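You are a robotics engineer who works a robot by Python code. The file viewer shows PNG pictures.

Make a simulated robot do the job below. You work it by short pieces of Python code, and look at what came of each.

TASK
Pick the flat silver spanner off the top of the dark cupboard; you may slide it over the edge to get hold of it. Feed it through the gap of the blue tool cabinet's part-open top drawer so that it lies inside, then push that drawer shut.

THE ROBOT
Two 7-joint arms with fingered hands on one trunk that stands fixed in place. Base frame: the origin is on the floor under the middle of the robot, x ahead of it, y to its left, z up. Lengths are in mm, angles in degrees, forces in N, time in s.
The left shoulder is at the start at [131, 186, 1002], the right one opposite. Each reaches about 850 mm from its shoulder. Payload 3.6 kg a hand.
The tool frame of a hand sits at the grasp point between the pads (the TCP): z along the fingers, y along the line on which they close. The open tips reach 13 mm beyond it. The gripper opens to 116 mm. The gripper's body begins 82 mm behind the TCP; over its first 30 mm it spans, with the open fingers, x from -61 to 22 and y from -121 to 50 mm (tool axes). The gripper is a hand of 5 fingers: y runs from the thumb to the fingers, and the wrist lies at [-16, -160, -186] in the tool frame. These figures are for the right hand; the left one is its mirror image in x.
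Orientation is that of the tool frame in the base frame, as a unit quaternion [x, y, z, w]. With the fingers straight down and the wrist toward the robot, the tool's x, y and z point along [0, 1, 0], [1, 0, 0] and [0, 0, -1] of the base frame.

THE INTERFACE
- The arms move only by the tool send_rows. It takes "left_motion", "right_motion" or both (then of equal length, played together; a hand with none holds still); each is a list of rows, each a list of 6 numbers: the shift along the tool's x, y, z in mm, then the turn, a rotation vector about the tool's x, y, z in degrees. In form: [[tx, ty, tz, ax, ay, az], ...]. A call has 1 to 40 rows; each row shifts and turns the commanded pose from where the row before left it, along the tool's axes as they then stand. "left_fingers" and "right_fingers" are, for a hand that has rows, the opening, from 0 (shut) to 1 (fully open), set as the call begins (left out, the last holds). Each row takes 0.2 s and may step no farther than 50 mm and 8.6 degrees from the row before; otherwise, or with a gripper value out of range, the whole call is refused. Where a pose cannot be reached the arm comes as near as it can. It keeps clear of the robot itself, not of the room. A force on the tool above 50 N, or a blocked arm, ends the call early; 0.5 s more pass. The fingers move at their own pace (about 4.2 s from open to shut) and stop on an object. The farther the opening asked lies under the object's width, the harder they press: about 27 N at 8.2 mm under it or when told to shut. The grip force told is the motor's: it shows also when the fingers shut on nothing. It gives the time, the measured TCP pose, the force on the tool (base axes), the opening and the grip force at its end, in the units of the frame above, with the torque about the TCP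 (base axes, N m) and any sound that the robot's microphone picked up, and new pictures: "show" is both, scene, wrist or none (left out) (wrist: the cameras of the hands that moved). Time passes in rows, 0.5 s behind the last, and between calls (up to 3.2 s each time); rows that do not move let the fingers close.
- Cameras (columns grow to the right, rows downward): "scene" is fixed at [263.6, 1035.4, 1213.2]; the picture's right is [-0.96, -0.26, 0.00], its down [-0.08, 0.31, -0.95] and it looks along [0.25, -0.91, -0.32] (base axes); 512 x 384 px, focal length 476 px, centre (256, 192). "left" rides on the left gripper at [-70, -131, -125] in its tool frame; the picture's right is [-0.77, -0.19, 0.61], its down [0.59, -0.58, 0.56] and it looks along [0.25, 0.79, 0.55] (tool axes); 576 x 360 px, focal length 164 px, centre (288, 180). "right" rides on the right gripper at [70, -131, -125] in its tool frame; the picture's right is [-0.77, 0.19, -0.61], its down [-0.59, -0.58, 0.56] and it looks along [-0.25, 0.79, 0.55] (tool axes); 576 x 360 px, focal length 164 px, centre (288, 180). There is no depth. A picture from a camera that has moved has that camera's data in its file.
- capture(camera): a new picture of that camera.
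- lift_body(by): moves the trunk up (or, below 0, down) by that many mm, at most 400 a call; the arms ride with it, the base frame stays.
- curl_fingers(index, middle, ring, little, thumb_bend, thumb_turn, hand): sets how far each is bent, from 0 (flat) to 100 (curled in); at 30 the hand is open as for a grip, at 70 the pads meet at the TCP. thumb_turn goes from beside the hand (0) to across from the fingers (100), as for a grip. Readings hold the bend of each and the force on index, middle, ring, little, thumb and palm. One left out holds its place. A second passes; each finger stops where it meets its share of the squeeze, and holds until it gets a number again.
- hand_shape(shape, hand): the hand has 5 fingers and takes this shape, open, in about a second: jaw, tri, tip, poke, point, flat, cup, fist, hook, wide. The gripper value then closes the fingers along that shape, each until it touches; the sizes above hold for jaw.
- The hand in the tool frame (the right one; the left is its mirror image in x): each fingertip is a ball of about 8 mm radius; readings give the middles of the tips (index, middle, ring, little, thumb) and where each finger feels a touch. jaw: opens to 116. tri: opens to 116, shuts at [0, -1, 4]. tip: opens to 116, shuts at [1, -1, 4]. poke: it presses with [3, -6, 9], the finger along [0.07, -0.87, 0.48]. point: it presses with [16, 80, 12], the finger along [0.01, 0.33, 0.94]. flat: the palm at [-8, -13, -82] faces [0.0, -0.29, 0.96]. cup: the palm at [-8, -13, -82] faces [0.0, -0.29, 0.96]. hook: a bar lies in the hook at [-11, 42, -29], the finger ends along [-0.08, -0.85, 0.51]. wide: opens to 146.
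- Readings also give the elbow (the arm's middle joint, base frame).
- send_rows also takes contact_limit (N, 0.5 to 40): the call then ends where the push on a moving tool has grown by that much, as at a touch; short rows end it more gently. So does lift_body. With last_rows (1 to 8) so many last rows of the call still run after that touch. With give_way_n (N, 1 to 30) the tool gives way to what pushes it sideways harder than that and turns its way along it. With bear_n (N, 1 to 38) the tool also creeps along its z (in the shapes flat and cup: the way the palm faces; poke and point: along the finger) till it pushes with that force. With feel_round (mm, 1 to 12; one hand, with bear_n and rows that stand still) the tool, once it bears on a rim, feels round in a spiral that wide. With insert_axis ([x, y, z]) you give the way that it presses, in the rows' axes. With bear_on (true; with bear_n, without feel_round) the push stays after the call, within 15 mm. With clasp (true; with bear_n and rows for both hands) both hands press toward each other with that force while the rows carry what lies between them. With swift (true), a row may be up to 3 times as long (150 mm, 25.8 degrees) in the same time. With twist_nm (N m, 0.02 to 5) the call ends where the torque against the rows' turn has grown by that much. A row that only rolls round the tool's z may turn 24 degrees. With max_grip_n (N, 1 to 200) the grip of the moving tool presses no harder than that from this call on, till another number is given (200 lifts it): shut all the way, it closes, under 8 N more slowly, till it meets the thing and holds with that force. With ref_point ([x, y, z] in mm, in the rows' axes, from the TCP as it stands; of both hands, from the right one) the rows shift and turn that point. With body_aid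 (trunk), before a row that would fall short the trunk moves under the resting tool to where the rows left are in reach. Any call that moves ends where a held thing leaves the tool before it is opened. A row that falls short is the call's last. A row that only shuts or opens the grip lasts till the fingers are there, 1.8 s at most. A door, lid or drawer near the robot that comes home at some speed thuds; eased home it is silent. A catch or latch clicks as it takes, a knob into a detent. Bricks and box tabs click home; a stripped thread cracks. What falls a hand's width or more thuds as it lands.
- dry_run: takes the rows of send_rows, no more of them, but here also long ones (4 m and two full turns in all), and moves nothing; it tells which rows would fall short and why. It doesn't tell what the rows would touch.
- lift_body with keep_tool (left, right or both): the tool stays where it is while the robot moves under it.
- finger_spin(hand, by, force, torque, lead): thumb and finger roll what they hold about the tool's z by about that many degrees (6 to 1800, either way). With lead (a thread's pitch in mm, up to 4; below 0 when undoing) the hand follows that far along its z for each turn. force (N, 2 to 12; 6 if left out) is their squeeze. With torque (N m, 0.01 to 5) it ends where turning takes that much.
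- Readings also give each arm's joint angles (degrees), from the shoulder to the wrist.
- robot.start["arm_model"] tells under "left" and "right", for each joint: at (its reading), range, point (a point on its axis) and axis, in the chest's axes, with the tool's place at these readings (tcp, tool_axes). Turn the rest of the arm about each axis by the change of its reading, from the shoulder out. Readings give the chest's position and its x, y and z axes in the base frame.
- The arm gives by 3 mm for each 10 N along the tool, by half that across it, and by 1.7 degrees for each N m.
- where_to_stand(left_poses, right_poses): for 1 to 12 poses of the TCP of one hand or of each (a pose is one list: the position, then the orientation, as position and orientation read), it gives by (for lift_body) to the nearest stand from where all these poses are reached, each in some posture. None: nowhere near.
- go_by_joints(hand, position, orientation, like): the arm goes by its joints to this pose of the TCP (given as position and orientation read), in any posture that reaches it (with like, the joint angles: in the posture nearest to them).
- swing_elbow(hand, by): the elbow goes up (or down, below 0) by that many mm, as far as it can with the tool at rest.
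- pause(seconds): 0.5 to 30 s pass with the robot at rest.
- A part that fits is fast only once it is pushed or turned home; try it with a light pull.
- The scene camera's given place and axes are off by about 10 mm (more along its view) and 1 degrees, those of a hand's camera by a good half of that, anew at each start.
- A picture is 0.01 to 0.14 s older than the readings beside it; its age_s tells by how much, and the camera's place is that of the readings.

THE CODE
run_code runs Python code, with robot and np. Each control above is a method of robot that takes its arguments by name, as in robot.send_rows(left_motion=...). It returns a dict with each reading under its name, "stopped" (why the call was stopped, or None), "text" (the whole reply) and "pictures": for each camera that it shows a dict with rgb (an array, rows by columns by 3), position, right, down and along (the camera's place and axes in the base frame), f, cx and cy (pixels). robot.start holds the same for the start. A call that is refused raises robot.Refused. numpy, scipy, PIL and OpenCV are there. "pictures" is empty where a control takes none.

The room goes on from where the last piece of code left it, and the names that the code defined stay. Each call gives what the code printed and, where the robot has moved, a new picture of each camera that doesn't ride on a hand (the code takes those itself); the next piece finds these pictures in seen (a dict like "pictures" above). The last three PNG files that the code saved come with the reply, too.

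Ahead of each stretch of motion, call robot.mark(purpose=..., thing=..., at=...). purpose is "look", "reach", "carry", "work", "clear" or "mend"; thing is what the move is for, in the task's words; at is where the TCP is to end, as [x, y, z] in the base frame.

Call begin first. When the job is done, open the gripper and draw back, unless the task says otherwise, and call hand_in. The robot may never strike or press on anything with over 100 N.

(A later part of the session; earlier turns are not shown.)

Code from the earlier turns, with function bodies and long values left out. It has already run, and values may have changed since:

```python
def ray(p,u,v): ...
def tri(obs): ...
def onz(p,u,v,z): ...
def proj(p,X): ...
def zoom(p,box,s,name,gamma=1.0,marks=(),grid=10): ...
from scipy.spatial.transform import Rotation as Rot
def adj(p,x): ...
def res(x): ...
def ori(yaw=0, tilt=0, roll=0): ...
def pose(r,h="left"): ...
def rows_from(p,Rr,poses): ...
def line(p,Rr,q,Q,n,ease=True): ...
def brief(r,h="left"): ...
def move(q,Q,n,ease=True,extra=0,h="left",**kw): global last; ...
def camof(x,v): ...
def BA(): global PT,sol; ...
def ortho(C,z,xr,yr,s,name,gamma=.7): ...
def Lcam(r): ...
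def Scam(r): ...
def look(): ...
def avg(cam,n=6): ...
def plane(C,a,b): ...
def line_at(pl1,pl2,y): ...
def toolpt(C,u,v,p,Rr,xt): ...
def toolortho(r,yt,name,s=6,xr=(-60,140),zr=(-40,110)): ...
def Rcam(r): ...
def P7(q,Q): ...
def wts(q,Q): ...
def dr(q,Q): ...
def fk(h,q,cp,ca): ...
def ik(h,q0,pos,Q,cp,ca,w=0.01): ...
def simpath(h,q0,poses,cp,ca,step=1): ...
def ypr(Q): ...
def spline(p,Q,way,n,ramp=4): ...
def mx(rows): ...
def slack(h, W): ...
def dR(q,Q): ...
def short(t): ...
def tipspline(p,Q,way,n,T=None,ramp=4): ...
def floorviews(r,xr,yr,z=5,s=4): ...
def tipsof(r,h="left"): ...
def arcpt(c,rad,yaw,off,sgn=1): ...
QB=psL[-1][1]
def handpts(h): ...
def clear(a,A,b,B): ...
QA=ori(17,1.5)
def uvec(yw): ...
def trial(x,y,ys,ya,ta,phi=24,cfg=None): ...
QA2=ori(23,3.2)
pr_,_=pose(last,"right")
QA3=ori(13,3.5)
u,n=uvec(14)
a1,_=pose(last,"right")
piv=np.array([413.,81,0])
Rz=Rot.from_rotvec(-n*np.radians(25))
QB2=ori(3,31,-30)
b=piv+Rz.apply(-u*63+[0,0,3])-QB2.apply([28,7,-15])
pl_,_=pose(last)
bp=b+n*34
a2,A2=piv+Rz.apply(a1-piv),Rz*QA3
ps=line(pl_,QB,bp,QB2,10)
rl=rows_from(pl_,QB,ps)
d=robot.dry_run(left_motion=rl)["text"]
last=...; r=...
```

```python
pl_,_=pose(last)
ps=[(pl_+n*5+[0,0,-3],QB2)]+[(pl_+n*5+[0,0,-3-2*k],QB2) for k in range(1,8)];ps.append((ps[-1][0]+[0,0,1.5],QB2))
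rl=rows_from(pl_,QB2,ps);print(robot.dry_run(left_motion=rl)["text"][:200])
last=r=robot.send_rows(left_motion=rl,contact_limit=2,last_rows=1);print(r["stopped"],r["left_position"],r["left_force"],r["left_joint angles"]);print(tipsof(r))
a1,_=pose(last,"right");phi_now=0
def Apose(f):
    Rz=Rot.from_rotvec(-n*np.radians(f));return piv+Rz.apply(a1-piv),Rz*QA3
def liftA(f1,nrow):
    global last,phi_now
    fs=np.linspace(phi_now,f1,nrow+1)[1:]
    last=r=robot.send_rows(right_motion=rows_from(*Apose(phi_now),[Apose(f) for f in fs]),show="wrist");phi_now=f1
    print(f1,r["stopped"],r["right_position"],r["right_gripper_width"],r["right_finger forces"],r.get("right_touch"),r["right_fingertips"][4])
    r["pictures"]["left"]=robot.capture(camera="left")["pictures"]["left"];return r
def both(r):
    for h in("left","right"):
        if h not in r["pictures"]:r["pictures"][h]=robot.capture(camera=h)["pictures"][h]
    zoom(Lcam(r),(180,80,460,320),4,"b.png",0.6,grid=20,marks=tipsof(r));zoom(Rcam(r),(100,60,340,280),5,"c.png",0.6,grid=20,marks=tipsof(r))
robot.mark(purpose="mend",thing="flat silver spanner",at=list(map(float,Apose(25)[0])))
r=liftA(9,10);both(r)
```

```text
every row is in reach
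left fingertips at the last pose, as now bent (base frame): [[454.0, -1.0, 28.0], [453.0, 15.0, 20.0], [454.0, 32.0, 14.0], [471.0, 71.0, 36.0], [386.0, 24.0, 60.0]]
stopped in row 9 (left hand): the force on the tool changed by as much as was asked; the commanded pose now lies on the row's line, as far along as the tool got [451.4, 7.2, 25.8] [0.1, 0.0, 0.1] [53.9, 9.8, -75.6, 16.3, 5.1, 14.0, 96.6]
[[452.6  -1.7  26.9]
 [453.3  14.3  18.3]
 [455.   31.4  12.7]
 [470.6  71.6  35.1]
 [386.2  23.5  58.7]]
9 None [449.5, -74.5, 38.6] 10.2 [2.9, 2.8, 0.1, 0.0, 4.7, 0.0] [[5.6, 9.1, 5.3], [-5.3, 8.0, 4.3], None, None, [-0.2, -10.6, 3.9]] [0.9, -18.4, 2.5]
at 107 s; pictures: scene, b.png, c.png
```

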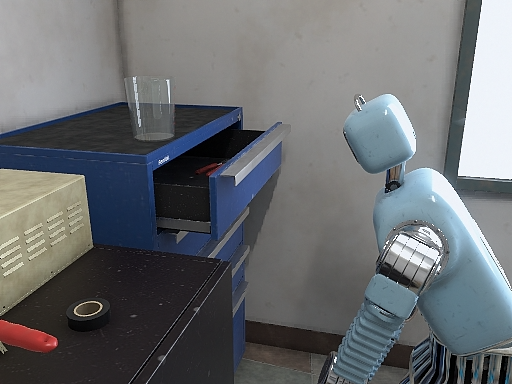

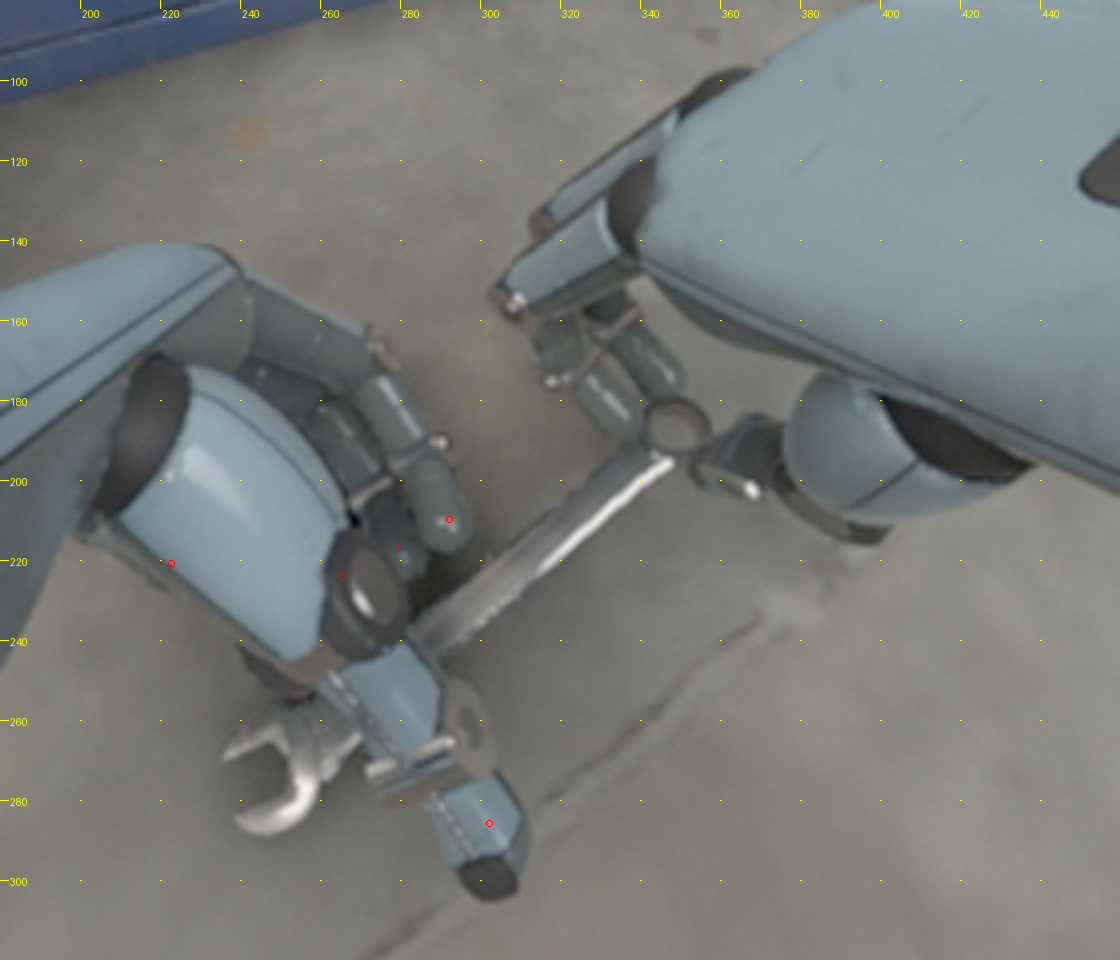

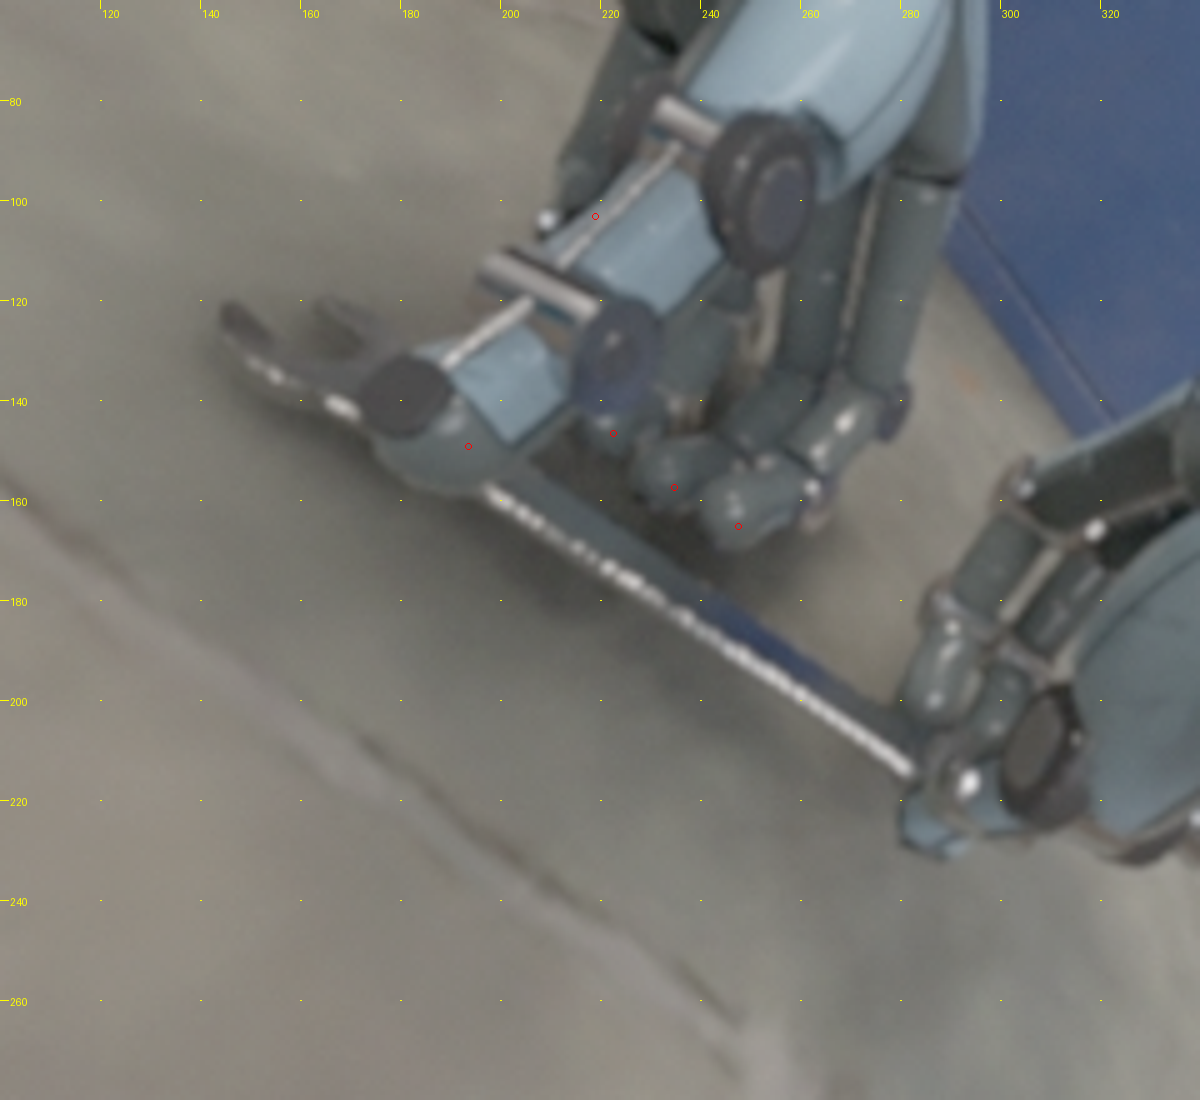

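```python
pl_,_=pose(last)
for k in (0,20,35,42):print(k,clear(*Apose(23),pl_-n*k-u*4*min(1,k/20),QB2))
print(robot.dry_run(right_motion=rows_from(*Apose(9),[Apose(23)])+[[0.]*6],left_motion=[[0.]*6]+rows_from(pl_,QB2,[(pl_-n*40-u*4,QB2)]))["text"][:200])
r=liftA(23,15);both(r)
```

```text
0 (np.float64(35.7), array([   0.,  -55., -112.]), array([ -72., -139., -131.]))
20 (np.float64(23.1), array([ -16., -100., -132.]), array([ -72., -139., -131.]))
35 (np.float64(14.9), array([ -16., -100., -132.]), array([ -72., -139., -131.]))
42 (np.float64(11.9), array([ -16., -100., -132.]), array([ -72., -139., -131.]))
every row is in reach
left fingertips at the last pose, as now bent (base frame): [[416.0, -15.0, 28.0], [415.0, 1.0, 20.0], [416.0, 19.0, 15.0], [433.0, 58.0, 37.0], [349.0, 10.0, 60.0]]
right finger
23 None [447.0, -61.2, 75.4] 10.2 [3.0, 2.8, 0.0, 0.0, 4.7, 0.0] [[5.6, 7.6, 5.2], [-5.0, 9.0, 5.7], None, None, [1.0, -11.0, 3.8]] [0.5, -17.6, 2.9]
at 110 s; pictures: scene, b.png, c.png
```

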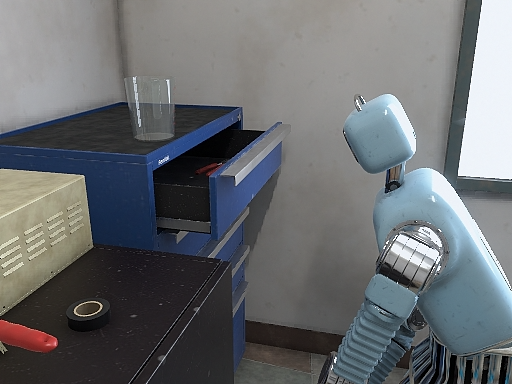

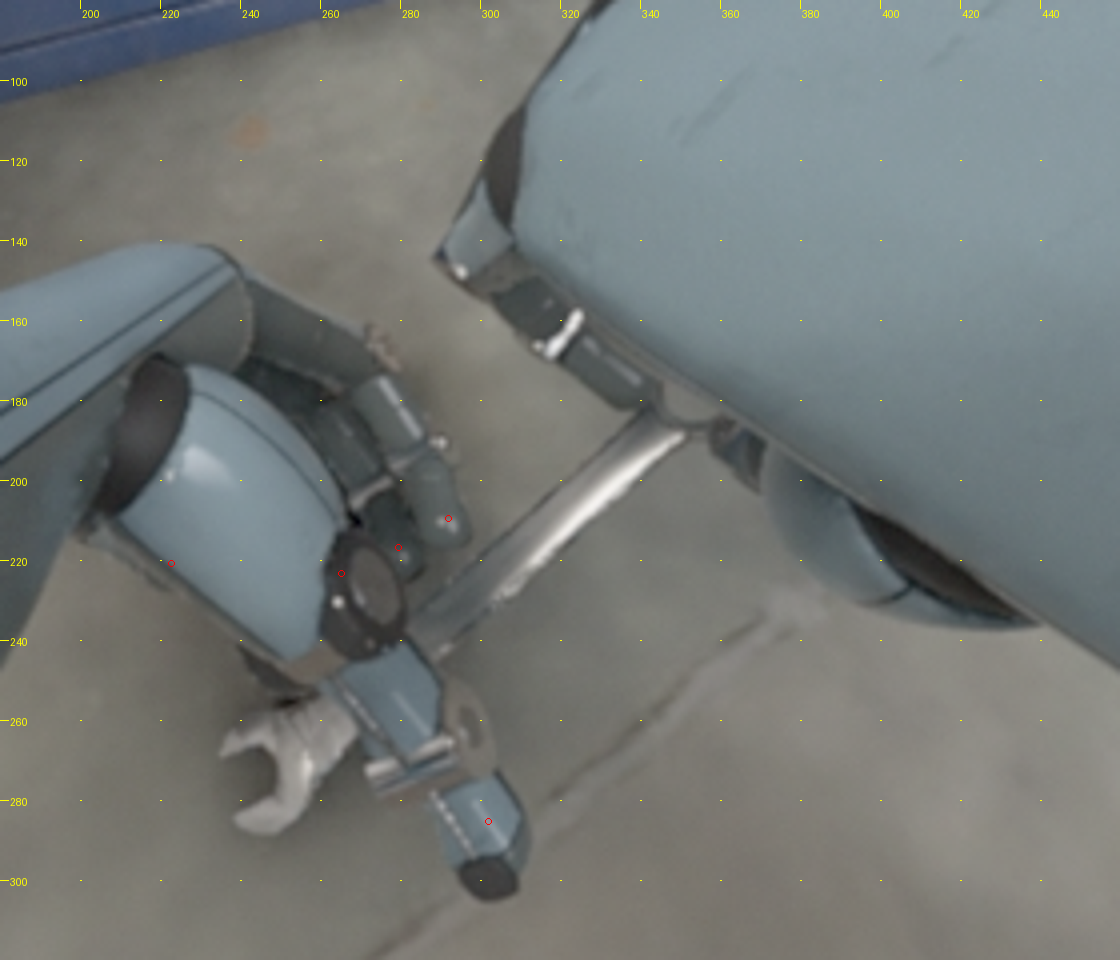

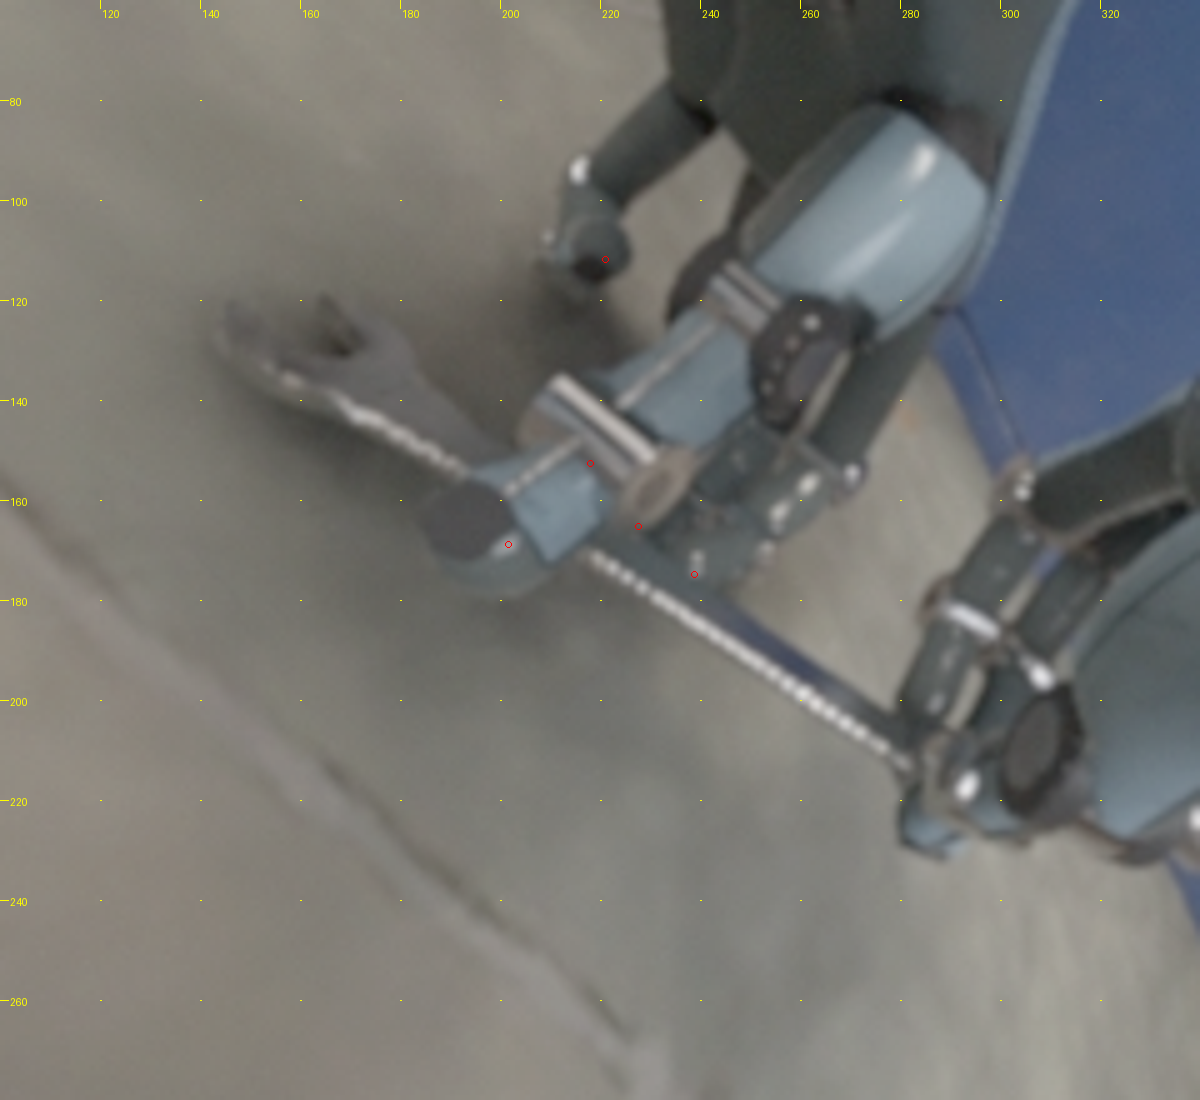

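```python
CL,CR=Lcam(last),Rcam(last);p,Rr=pose(last)
a=plane(CR,(170,141.5),(280,211.5));b_=plane(CL,(292,241.5),(350,189))
X0,X1=line_at(a,b_,-40),line_at(a,b_,50);axs=(X1-X0)/np.linalg.norm(X1-X0);print(X0,X1,axs)
nn=np.cross(axs,[0,0,1]);nn/=np.linalg.norm(nn);up=np.cross(nn,axs)
ar,Ar=pose(last,"right");ringc=ar+Ar.apply([0,-1,8])
for t in tipsof(last):print("along from ring",round((t-ringc)@axs,1),"beyond near edge",round((t-X0)@nn,1),"above mid",round((t-X0)@up,1))
print("ring centre rel",(ringc-X0)@nn,(ringc-X0)@up)
print("index tip seen",tri([(CL,290.5,211),(CR,238.5,174)]),tipsof(last)[0])
print("index DIP",Rr.inv().apply(tri([(CL,289,190.5),(CR,253,171)])[0]-p),"PIP",Rr.inv().apply(tri([(CL,274,167),(CR,270,155)])[0]-p))
print("little DIP",toolpt(CR,216,116,p,Rr,50),"PIP",toolpt(CR,217,95,p,Rr,52))
```

```text
[433.70329241 -40.          59.48431855] [412.76194233  50.          16.09057934] [-0.20513434  0.8816094  -0.42507031]
along from ring 72.1 beyond near edge 27.2 above mid -15.4
along from ring 89.7 beyond near edge 31.5 above mid -16.6
along from ring 107.0 beyond near edge 36.7 above mid -12.8
along from ring 129.4 beyond near edge 61.2 above mid 21.0
along from ring 94.3 beyond near edge -31.9 above mid 30.1
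ring centre rel 6.740778561189428 -3.5844590590013183
index tip seen (array([451.8,   0.8,  27.6]), [0.6, 0.6]) [452.6  -1.2  26.7]
index DIP [-16.85736873  19.53744635  -9.16009332] PIP [-21.30833112  31.94566614 -39.45274945]
little DIP [ 50.   -5.3 -38.2] PIP [ 52.  -23.2 -56. ]
at 110 s; pictures: none, as the robot has not moved
```

```python
pl_,_=pose(last);tg=pl_-n*34-u*8
print(clear(*Apose(23),tg,QB2))
ps=[(pl_-u*3-n*2,QB2),(pl_-u*7-n*7,QB2)]+line(pl_-u*8-n*7,QB2,tg,QB2,7,ease=False)
rl=rows_from(pl_,QB2,ps);d=robot.dry_run(left_motion=rl)["text"];print(d[:200])
if d.startswith("every"):
    robot.mark(purpose="mend",thing="flat silver spanner",at=list(map(float,tg)))
    last=r=robot.send_rows(left_motion=rl,show="wrist")
    print(r["stopped"],r["left_force"],r["left_finger forces"],r["right_finger forces"],r.get("right_touch"));print(tipsof(r));both(r)
```

```text
(np.float64(12.6), array([ -16., -100., -132.]), array([ -72., -139., -131.]))
every row is in reach
left fingertips at the last pose, as now bent (base frame): [[422.0, -17.0, 28.0], [422.0, -1.0, 20.0], [424.0, 16.0, 15.0], [440.0, 56.0, 37.0], [355.0, 8.0, 60.0]]
None [-0.3, -1.9, 1.5] [0.0, 0.0, 1.7, 0.0, 0.0, 0.0] [3.0, 4.0, 0.1, 0.0, 5.6, 0.0] [[5.3, 8.4, 5.5], [-6.0, 8.2, 4.9], None, None, [0.0, -11.3, 4.0]]
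[[421.3 -17.9  28.8]
 [422.1  -1.9  20.4]
 [421.1  15.5  15.1]
 [439.4  55.3  37.5]
 [354.6   6.3  60. ]]
at 112 s; pictures: scene, b.png, c.png
```

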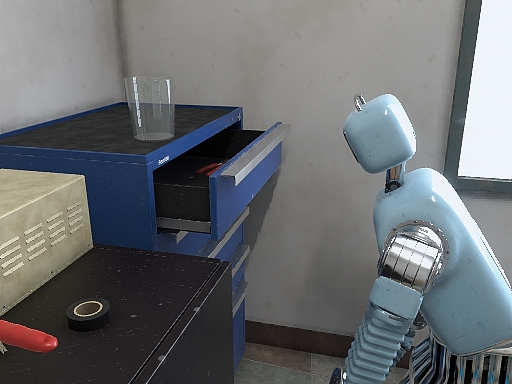

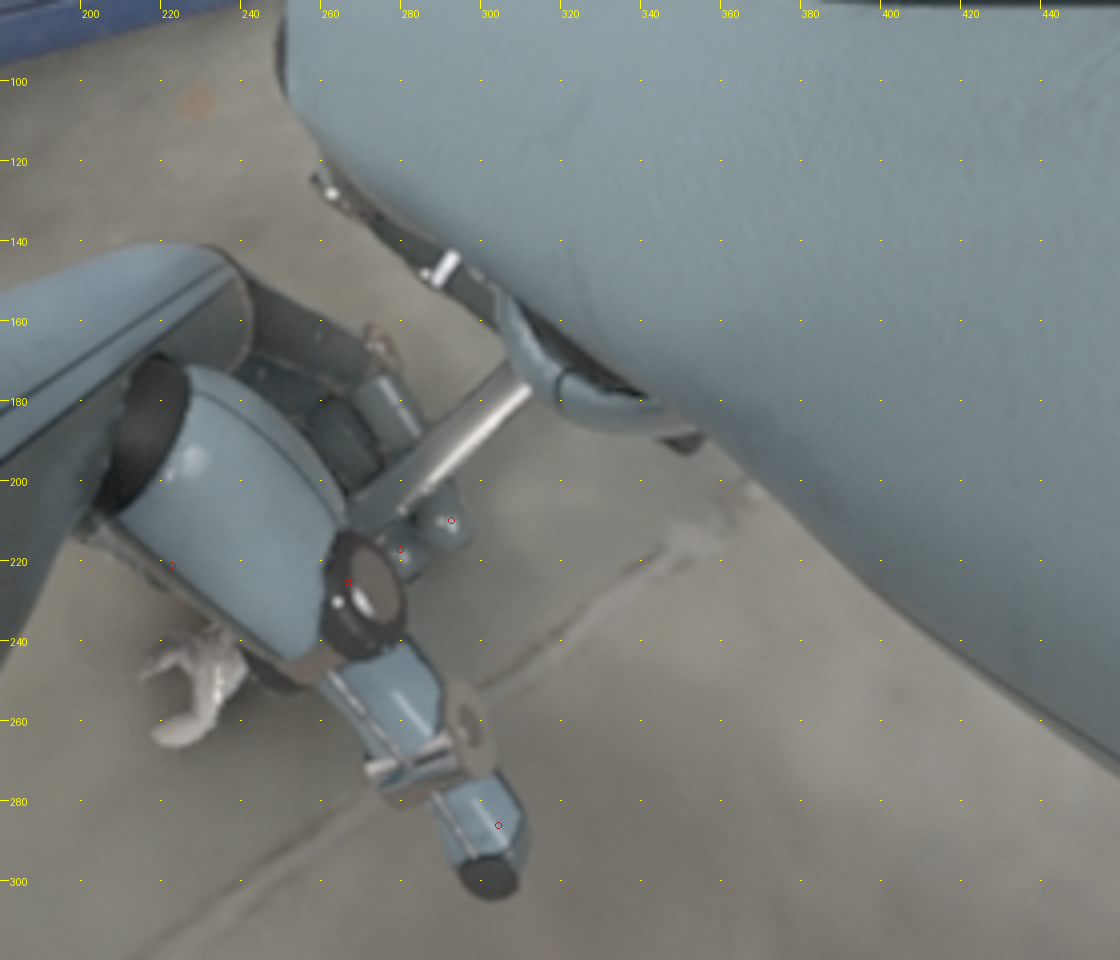

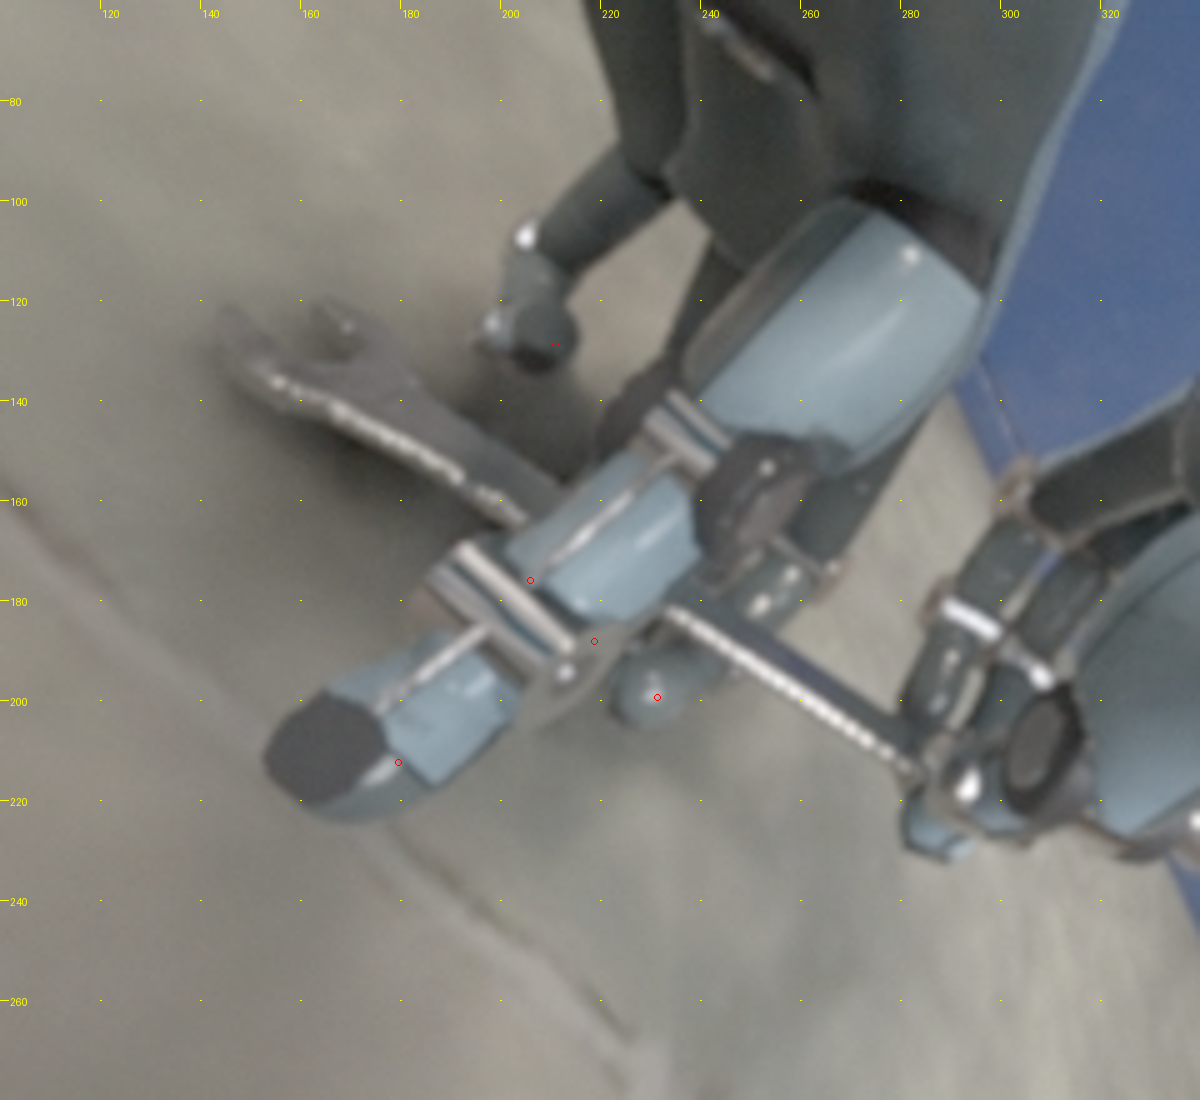

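```python
pl_,_=pose(last);ar,_=pose(last,"right");Ar=Apose(23)[1];ringc=ar+Ar.apply([0,-1,7])
psL=[(pl_+up*k,QB2) for k in(2,4,5.5)];psR=[(ar,Ar)]*3
b1=psL[-1][0];N=14
for i in range(1,N+1):
    s=i/N;Rz=Rot.from_rotvec(n*np.radians(24*s));off=n*8*s
    psL.append((ringc+off+Rz.apply(b1-ringc),Rz*QB2));psR.append((ringc+off+Rz.apply(ar-ringc),Rz*Ar))
rl,rr=rows_from(pl_,QB2,psL),rows_from(ar,Ar,psR)
d=robot.dry_run(left_motion=rl,right_motion=rr)["text"];print(d[:250])
if d.startswith("every"):
    robot.mark(purpose="mend",thing="flat silver spanner",at=list(map(float,psL[-1][0])))
    last=r=robot.send_rows(left_motion=rl,right_motion=rr,show="wrist");QB3,QA5=psL[-1][1],psR[-1][1]
    print(r["stopped"],r["left_force"],r["left_finger forces"],r.get("left_touch"),r["right_finger forces"],r.get("right_touch"));print(tipsof(r),ypr(QB3),ypr(QA5));both(r)
```

```text
every row is in reach
left fingertips at the last pose, as now bent (base frame): [[428.0, -3.0, 58.0], [427.0, 15.0, 57.0], [426.0, 33.0, 59.0], [447.0, 61.0, 93.0], [364.0, 6.0, 103.0]]
right fingertips at the last pose, as now bent (base frame): [
None [-0.4, 0.5, -0.2] [0.0, 0.1, 0.7, 0.1, 0.1, 0.1] [None, None, [28.2, -2.1, -9.8], None, None] [3.1, 3.5, 0.0, 0.1, 5.7, 0.1] [[5.1, 7.1, 4.7], [-6.6, 8.0, 5.1], None, None, [-0.6, -11.1, 3.8]]
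[[426.9  -4.1  58. ]
 [427.   14.   56.3]
 [425.8  32.   58.4]
 [448.3  60.7  92.7]
 [364.5   4.5 103.2]] [ 4.42880989 35.47887844 -6.37297491] [12.9998477   3.51745418  0.99984768]
at 116 s; pictures: scene, b.png, c.png
```

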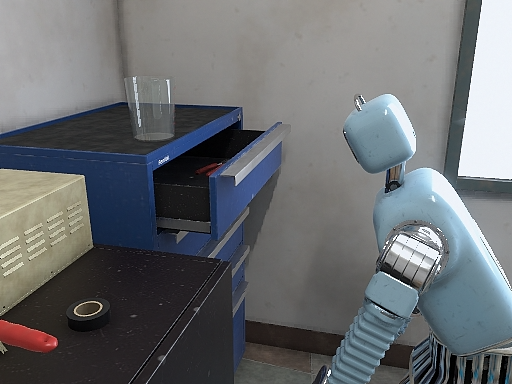

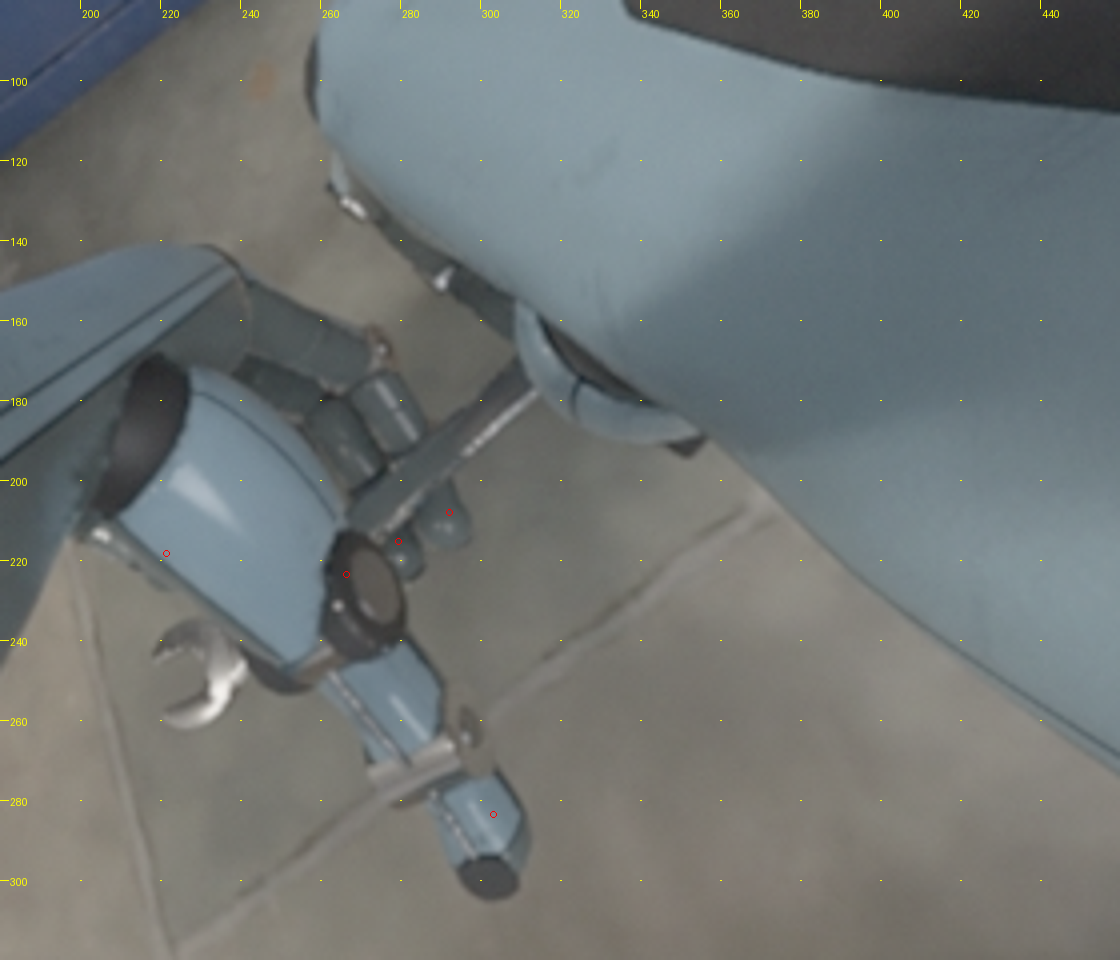

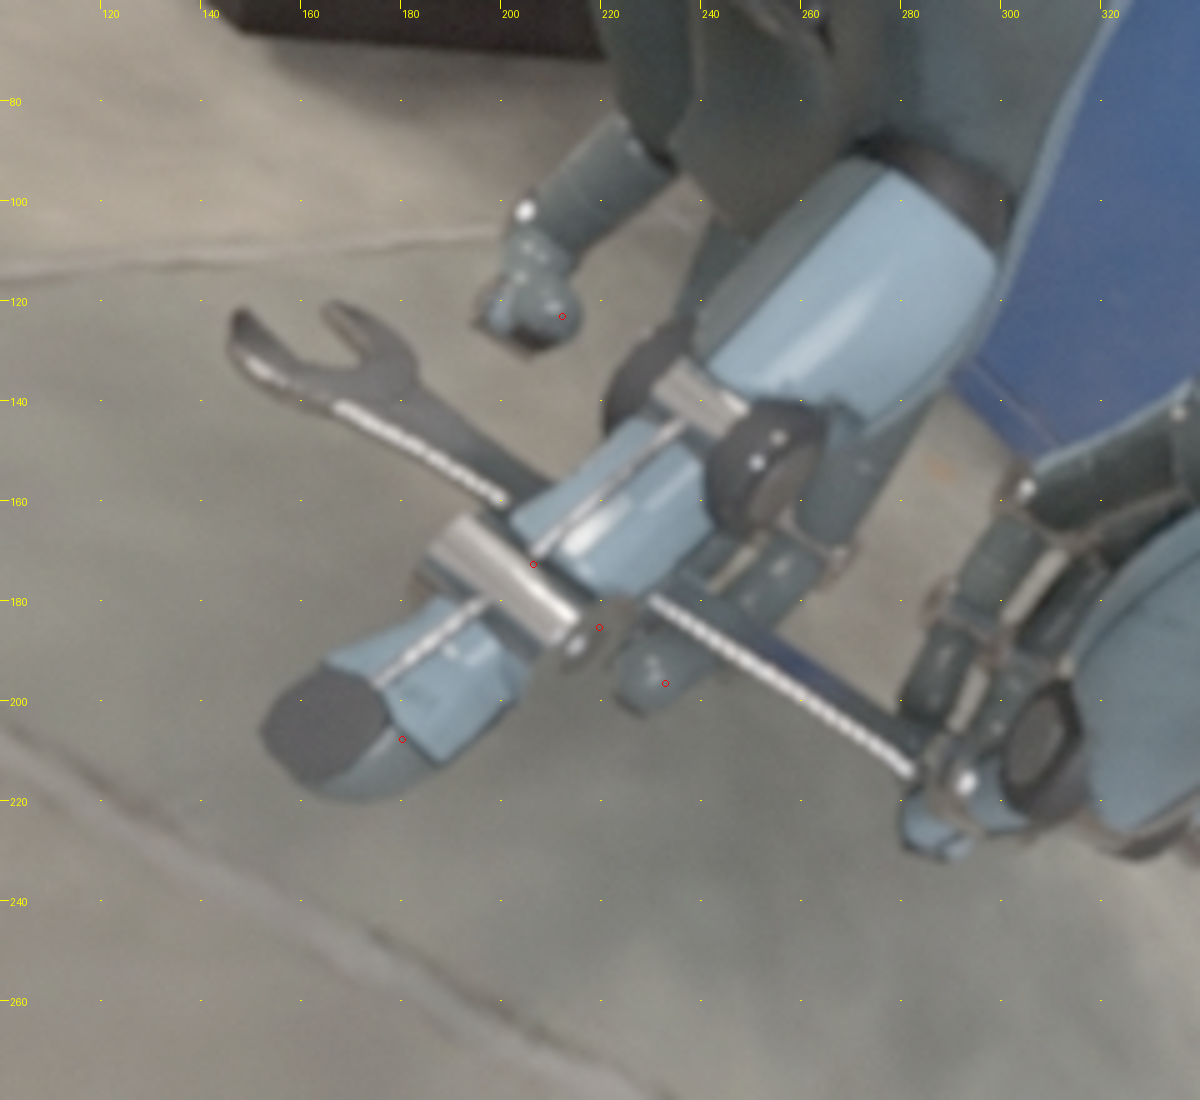

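```python
ar,_=pose(last,"right")
robot.mark(purpose="mend",thing="flat silver spanner",at=list(map(float,ar-u*45)))
ps=[(ar+[0,0,-1.5],QA5),(ar+[0,0,-3],QA5),(ar+[0,0,-3],QA5),(ar+[0,0,-3],QA5),(ar+[0,0,-3],QA5)]+line(ar+[0,0,-3],QA5,ar-u*45,QA5,5)
last=r=robot.send_rows(right_motion=rows_from(ar,QA5,ps),right_fingers=0.4,show="wrist")
print(r["stopped"],r["left_force"],r["left_finger forces"],r.get("left_touch"),r["right_finger forces"]);both(r)
```

```text
None [-0.1, 0.0, -1.2] [0.4, 0.0, 0.5, 0.0, 0.0, 0.0] [None, None, [29.4, 7.8, -12.7], None, None] [0.1, 0.0, 0.0, 0.0, 0.0, 0.0]
at 119 s; pictures: scene, b.png, c.png
```

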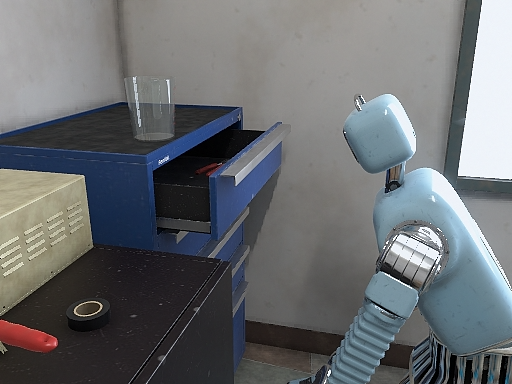

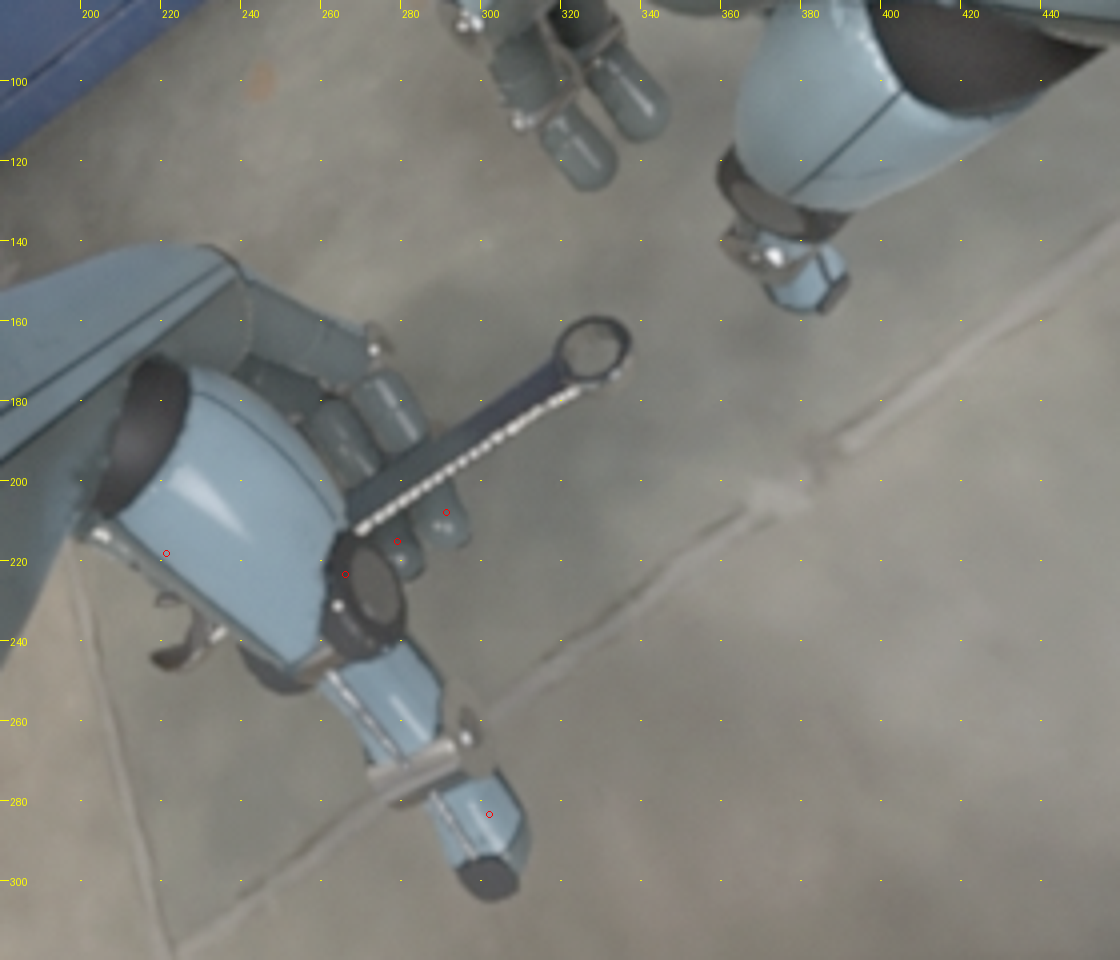

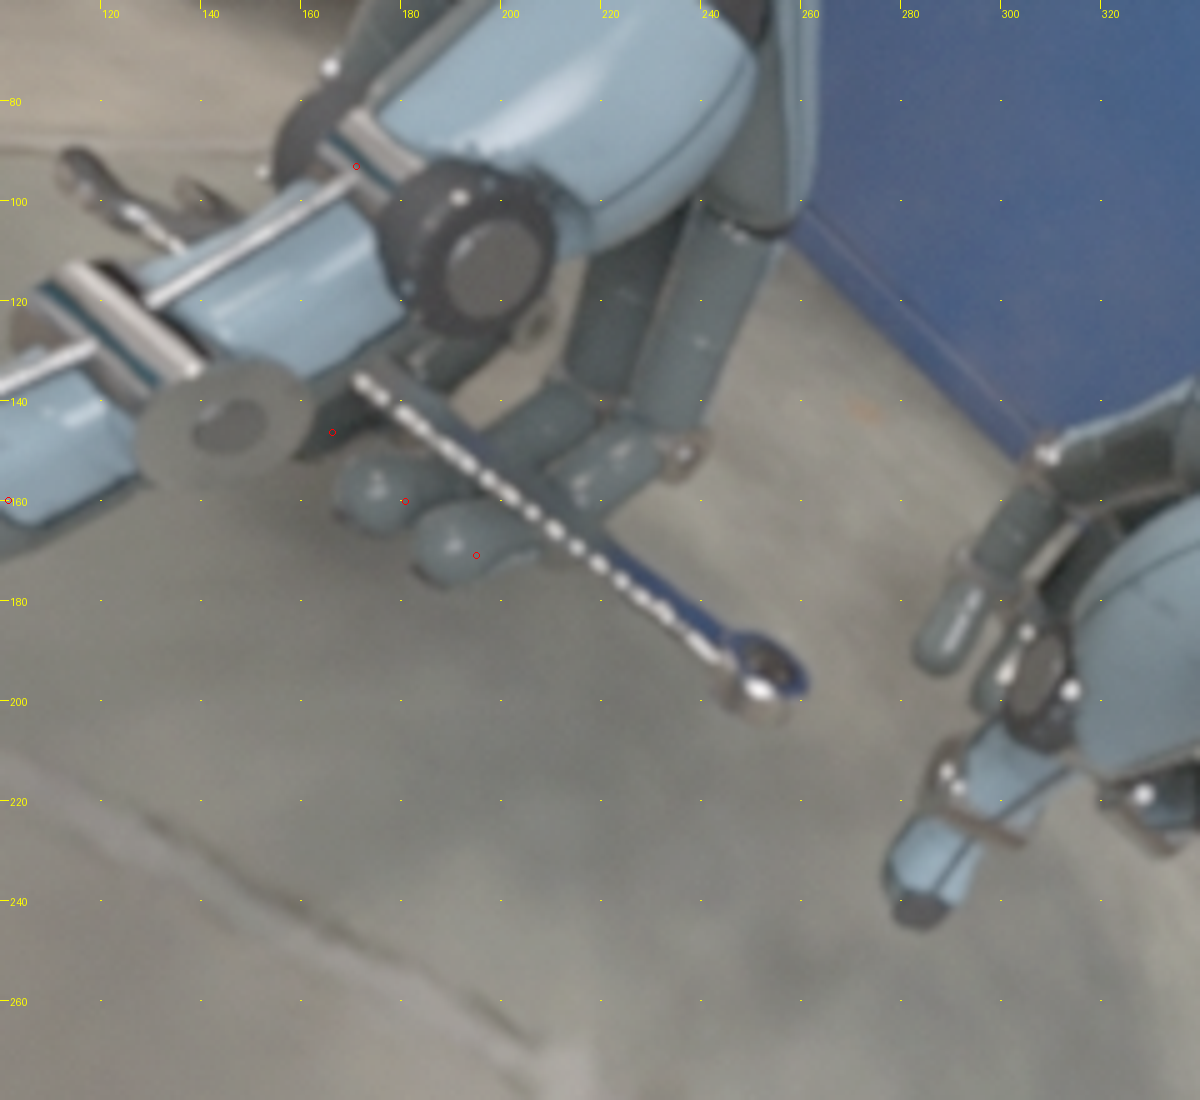

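```python
last=r=robot.curl_fingers(index=77,middle=77,ring=76,thumb_bend=60,hand="left")
print(r["left_bend"],r["left_finger forces"])
ar,_=pose(last,"right");QRp=ori(12,0)
ps=spline(ar,QA5,[list(ar-u*45+[0,0,25])+[13,3,0],[410,-230,290,12,0,0]],14)
rr=rows_from(ar,QA5,ps);d=robot.dry_run(right_motion=rr)["text"];print(d[:200],mx(rr))
if d.startswith("every"):
    robot.mark(purpose="clear",thing="flat silver spanner",at=[410,-230,290])
    last=r=robot.send_rows(right_motion=rr,show="wrist");brief(r);print(r["right_elbow"],r["right_joint angles"]);both(r)
    zoom(Rcam(r),(0,130,300,360),4,"c.png",0.6,grid=20,marks=tipsof(r))
```

```text
[77.0, 77.0, 77.0, 78.0, 38.0, 100.0] [0.3, 0.0, 0.2, 0.1, 0.0, 0.1]
every row is in reach
right fingertips at the last pose, as now bent (base frame): [[438.0, -214.0, 284.0], [443.0, -234.0, 285.0], [390.0, -261.0, 341.0], [390.0, -273.0, 349.0], [380.0, -237.0, 284. (np.float64(28.6), np.float64(0.4))
stopped: None t 123.4
  left_position [426.0, 4.4, 60.6]
  left_orientation [0.656, 0.687, -0.262, -0.169]
  left_force [0.5, 0.1, -1.9]
  left_torque [0.02, -0.01, -0.05]
  left_gripper_width 6.2
  left_grasp_force 0.7
  left_shape fingers
  left_bend [77.0, 77.0, 76.0, 78.0, 59.0, 100.0]
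  left_finger forces [0.2, 0.0, 0.3, 0.0, 0.1, 0.0]
  left_fingertips [[-5.4, -8.5, -6.6], [11.1, -7.7, -7.3], [27.8, -7.1, -10.0], [50.2, -0.3, -46.6], [0.0, -25.6, 4.3]]
  left_touch [None, None, [28.2, 1.5, -17.4], None, None]
  left_joint angles [53.3, 20.5, -74.7, 59.6, 13.5, -41.9, 85.4]
  left_elbow [316.6, 235.4, 506.1]
[99.2, -457.2, 645.4] [-2.2, 59.6, -29.8, 122.3, 142.9, 32.5, -97.8]
at 123 s; pictures: scene, b.png, c.png
```

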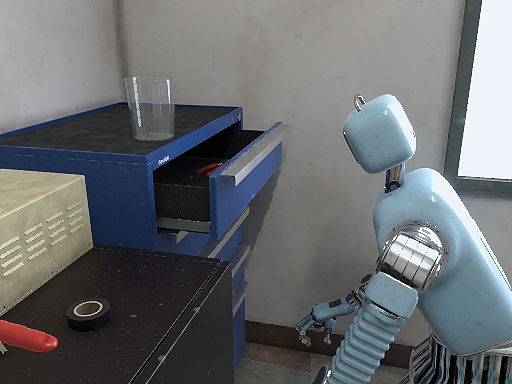

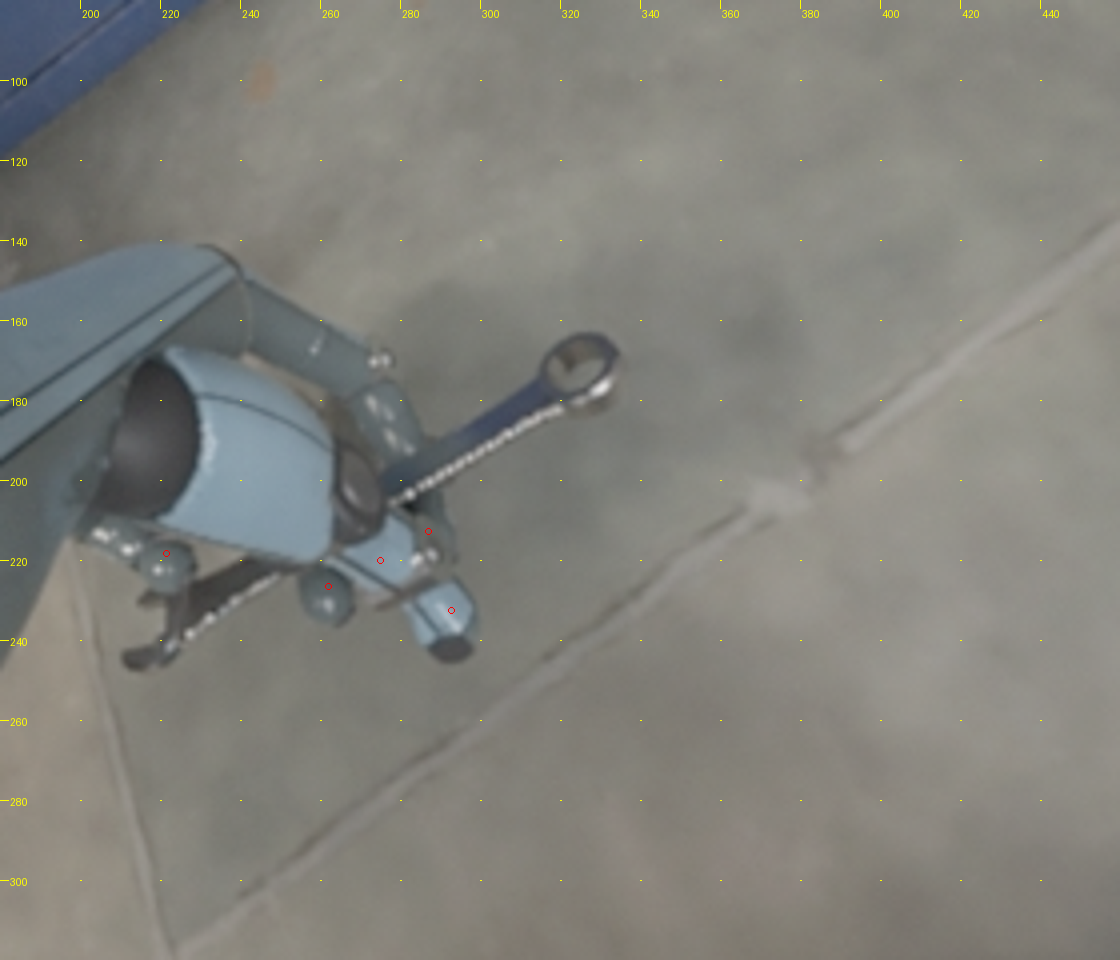

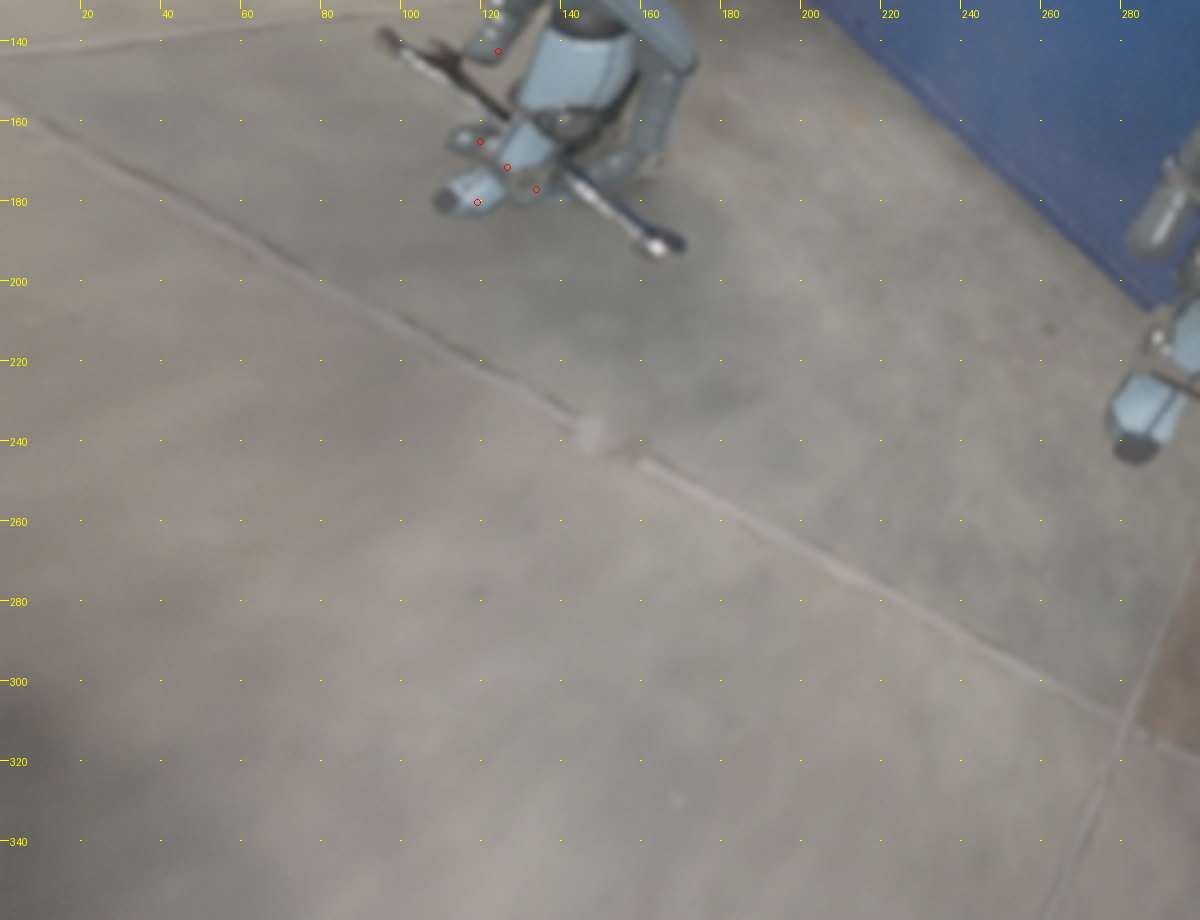

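```python
CL,CR=Lcam(last),Rcam(last);p,Rr=pose(last)
a=plane(CR,(110,149),(158,187));b_=plane(CL,(226,238.5),(320,181.5))
X0,X1=line_at(a,b_,-40),line_at(a,b_,60);axs=(X1-X0)/np.linalg.norm(X1-X0);print(X0,X1,axs,Rr.inv().apply(axs),Rr.inv().apply(line_at(a,b_,15)-p))
for nm,o in (("ring",[(CL,325,172),(CR,165.5,190.5)]),("jaw",[(CL,211.5,245),(CR,95.5,138)])):
    X,e=tri(o);print(nm,X,e,Rr.inv().apply(X-p).round(1))
rH=last
```

```text
[432.07924811 -40.          84.39359578] [431.85401256  60.          74.24634553] [-0.00224084  0.99488859 -0.10095383] [ 0.99677193  0.05847586 -0.05501171] [  7.97880283  -5.7404963  -19.56810971]
ring [438.  -55.   82.3] [0.4, 0.4] [-62.2  -3.  -16.2]
jaw [436.6 111.9  58.4] [0.1, 0.1] [105.8  10.1 -19.2]
at 123 s; pictures: none, as the robot has not moved
```

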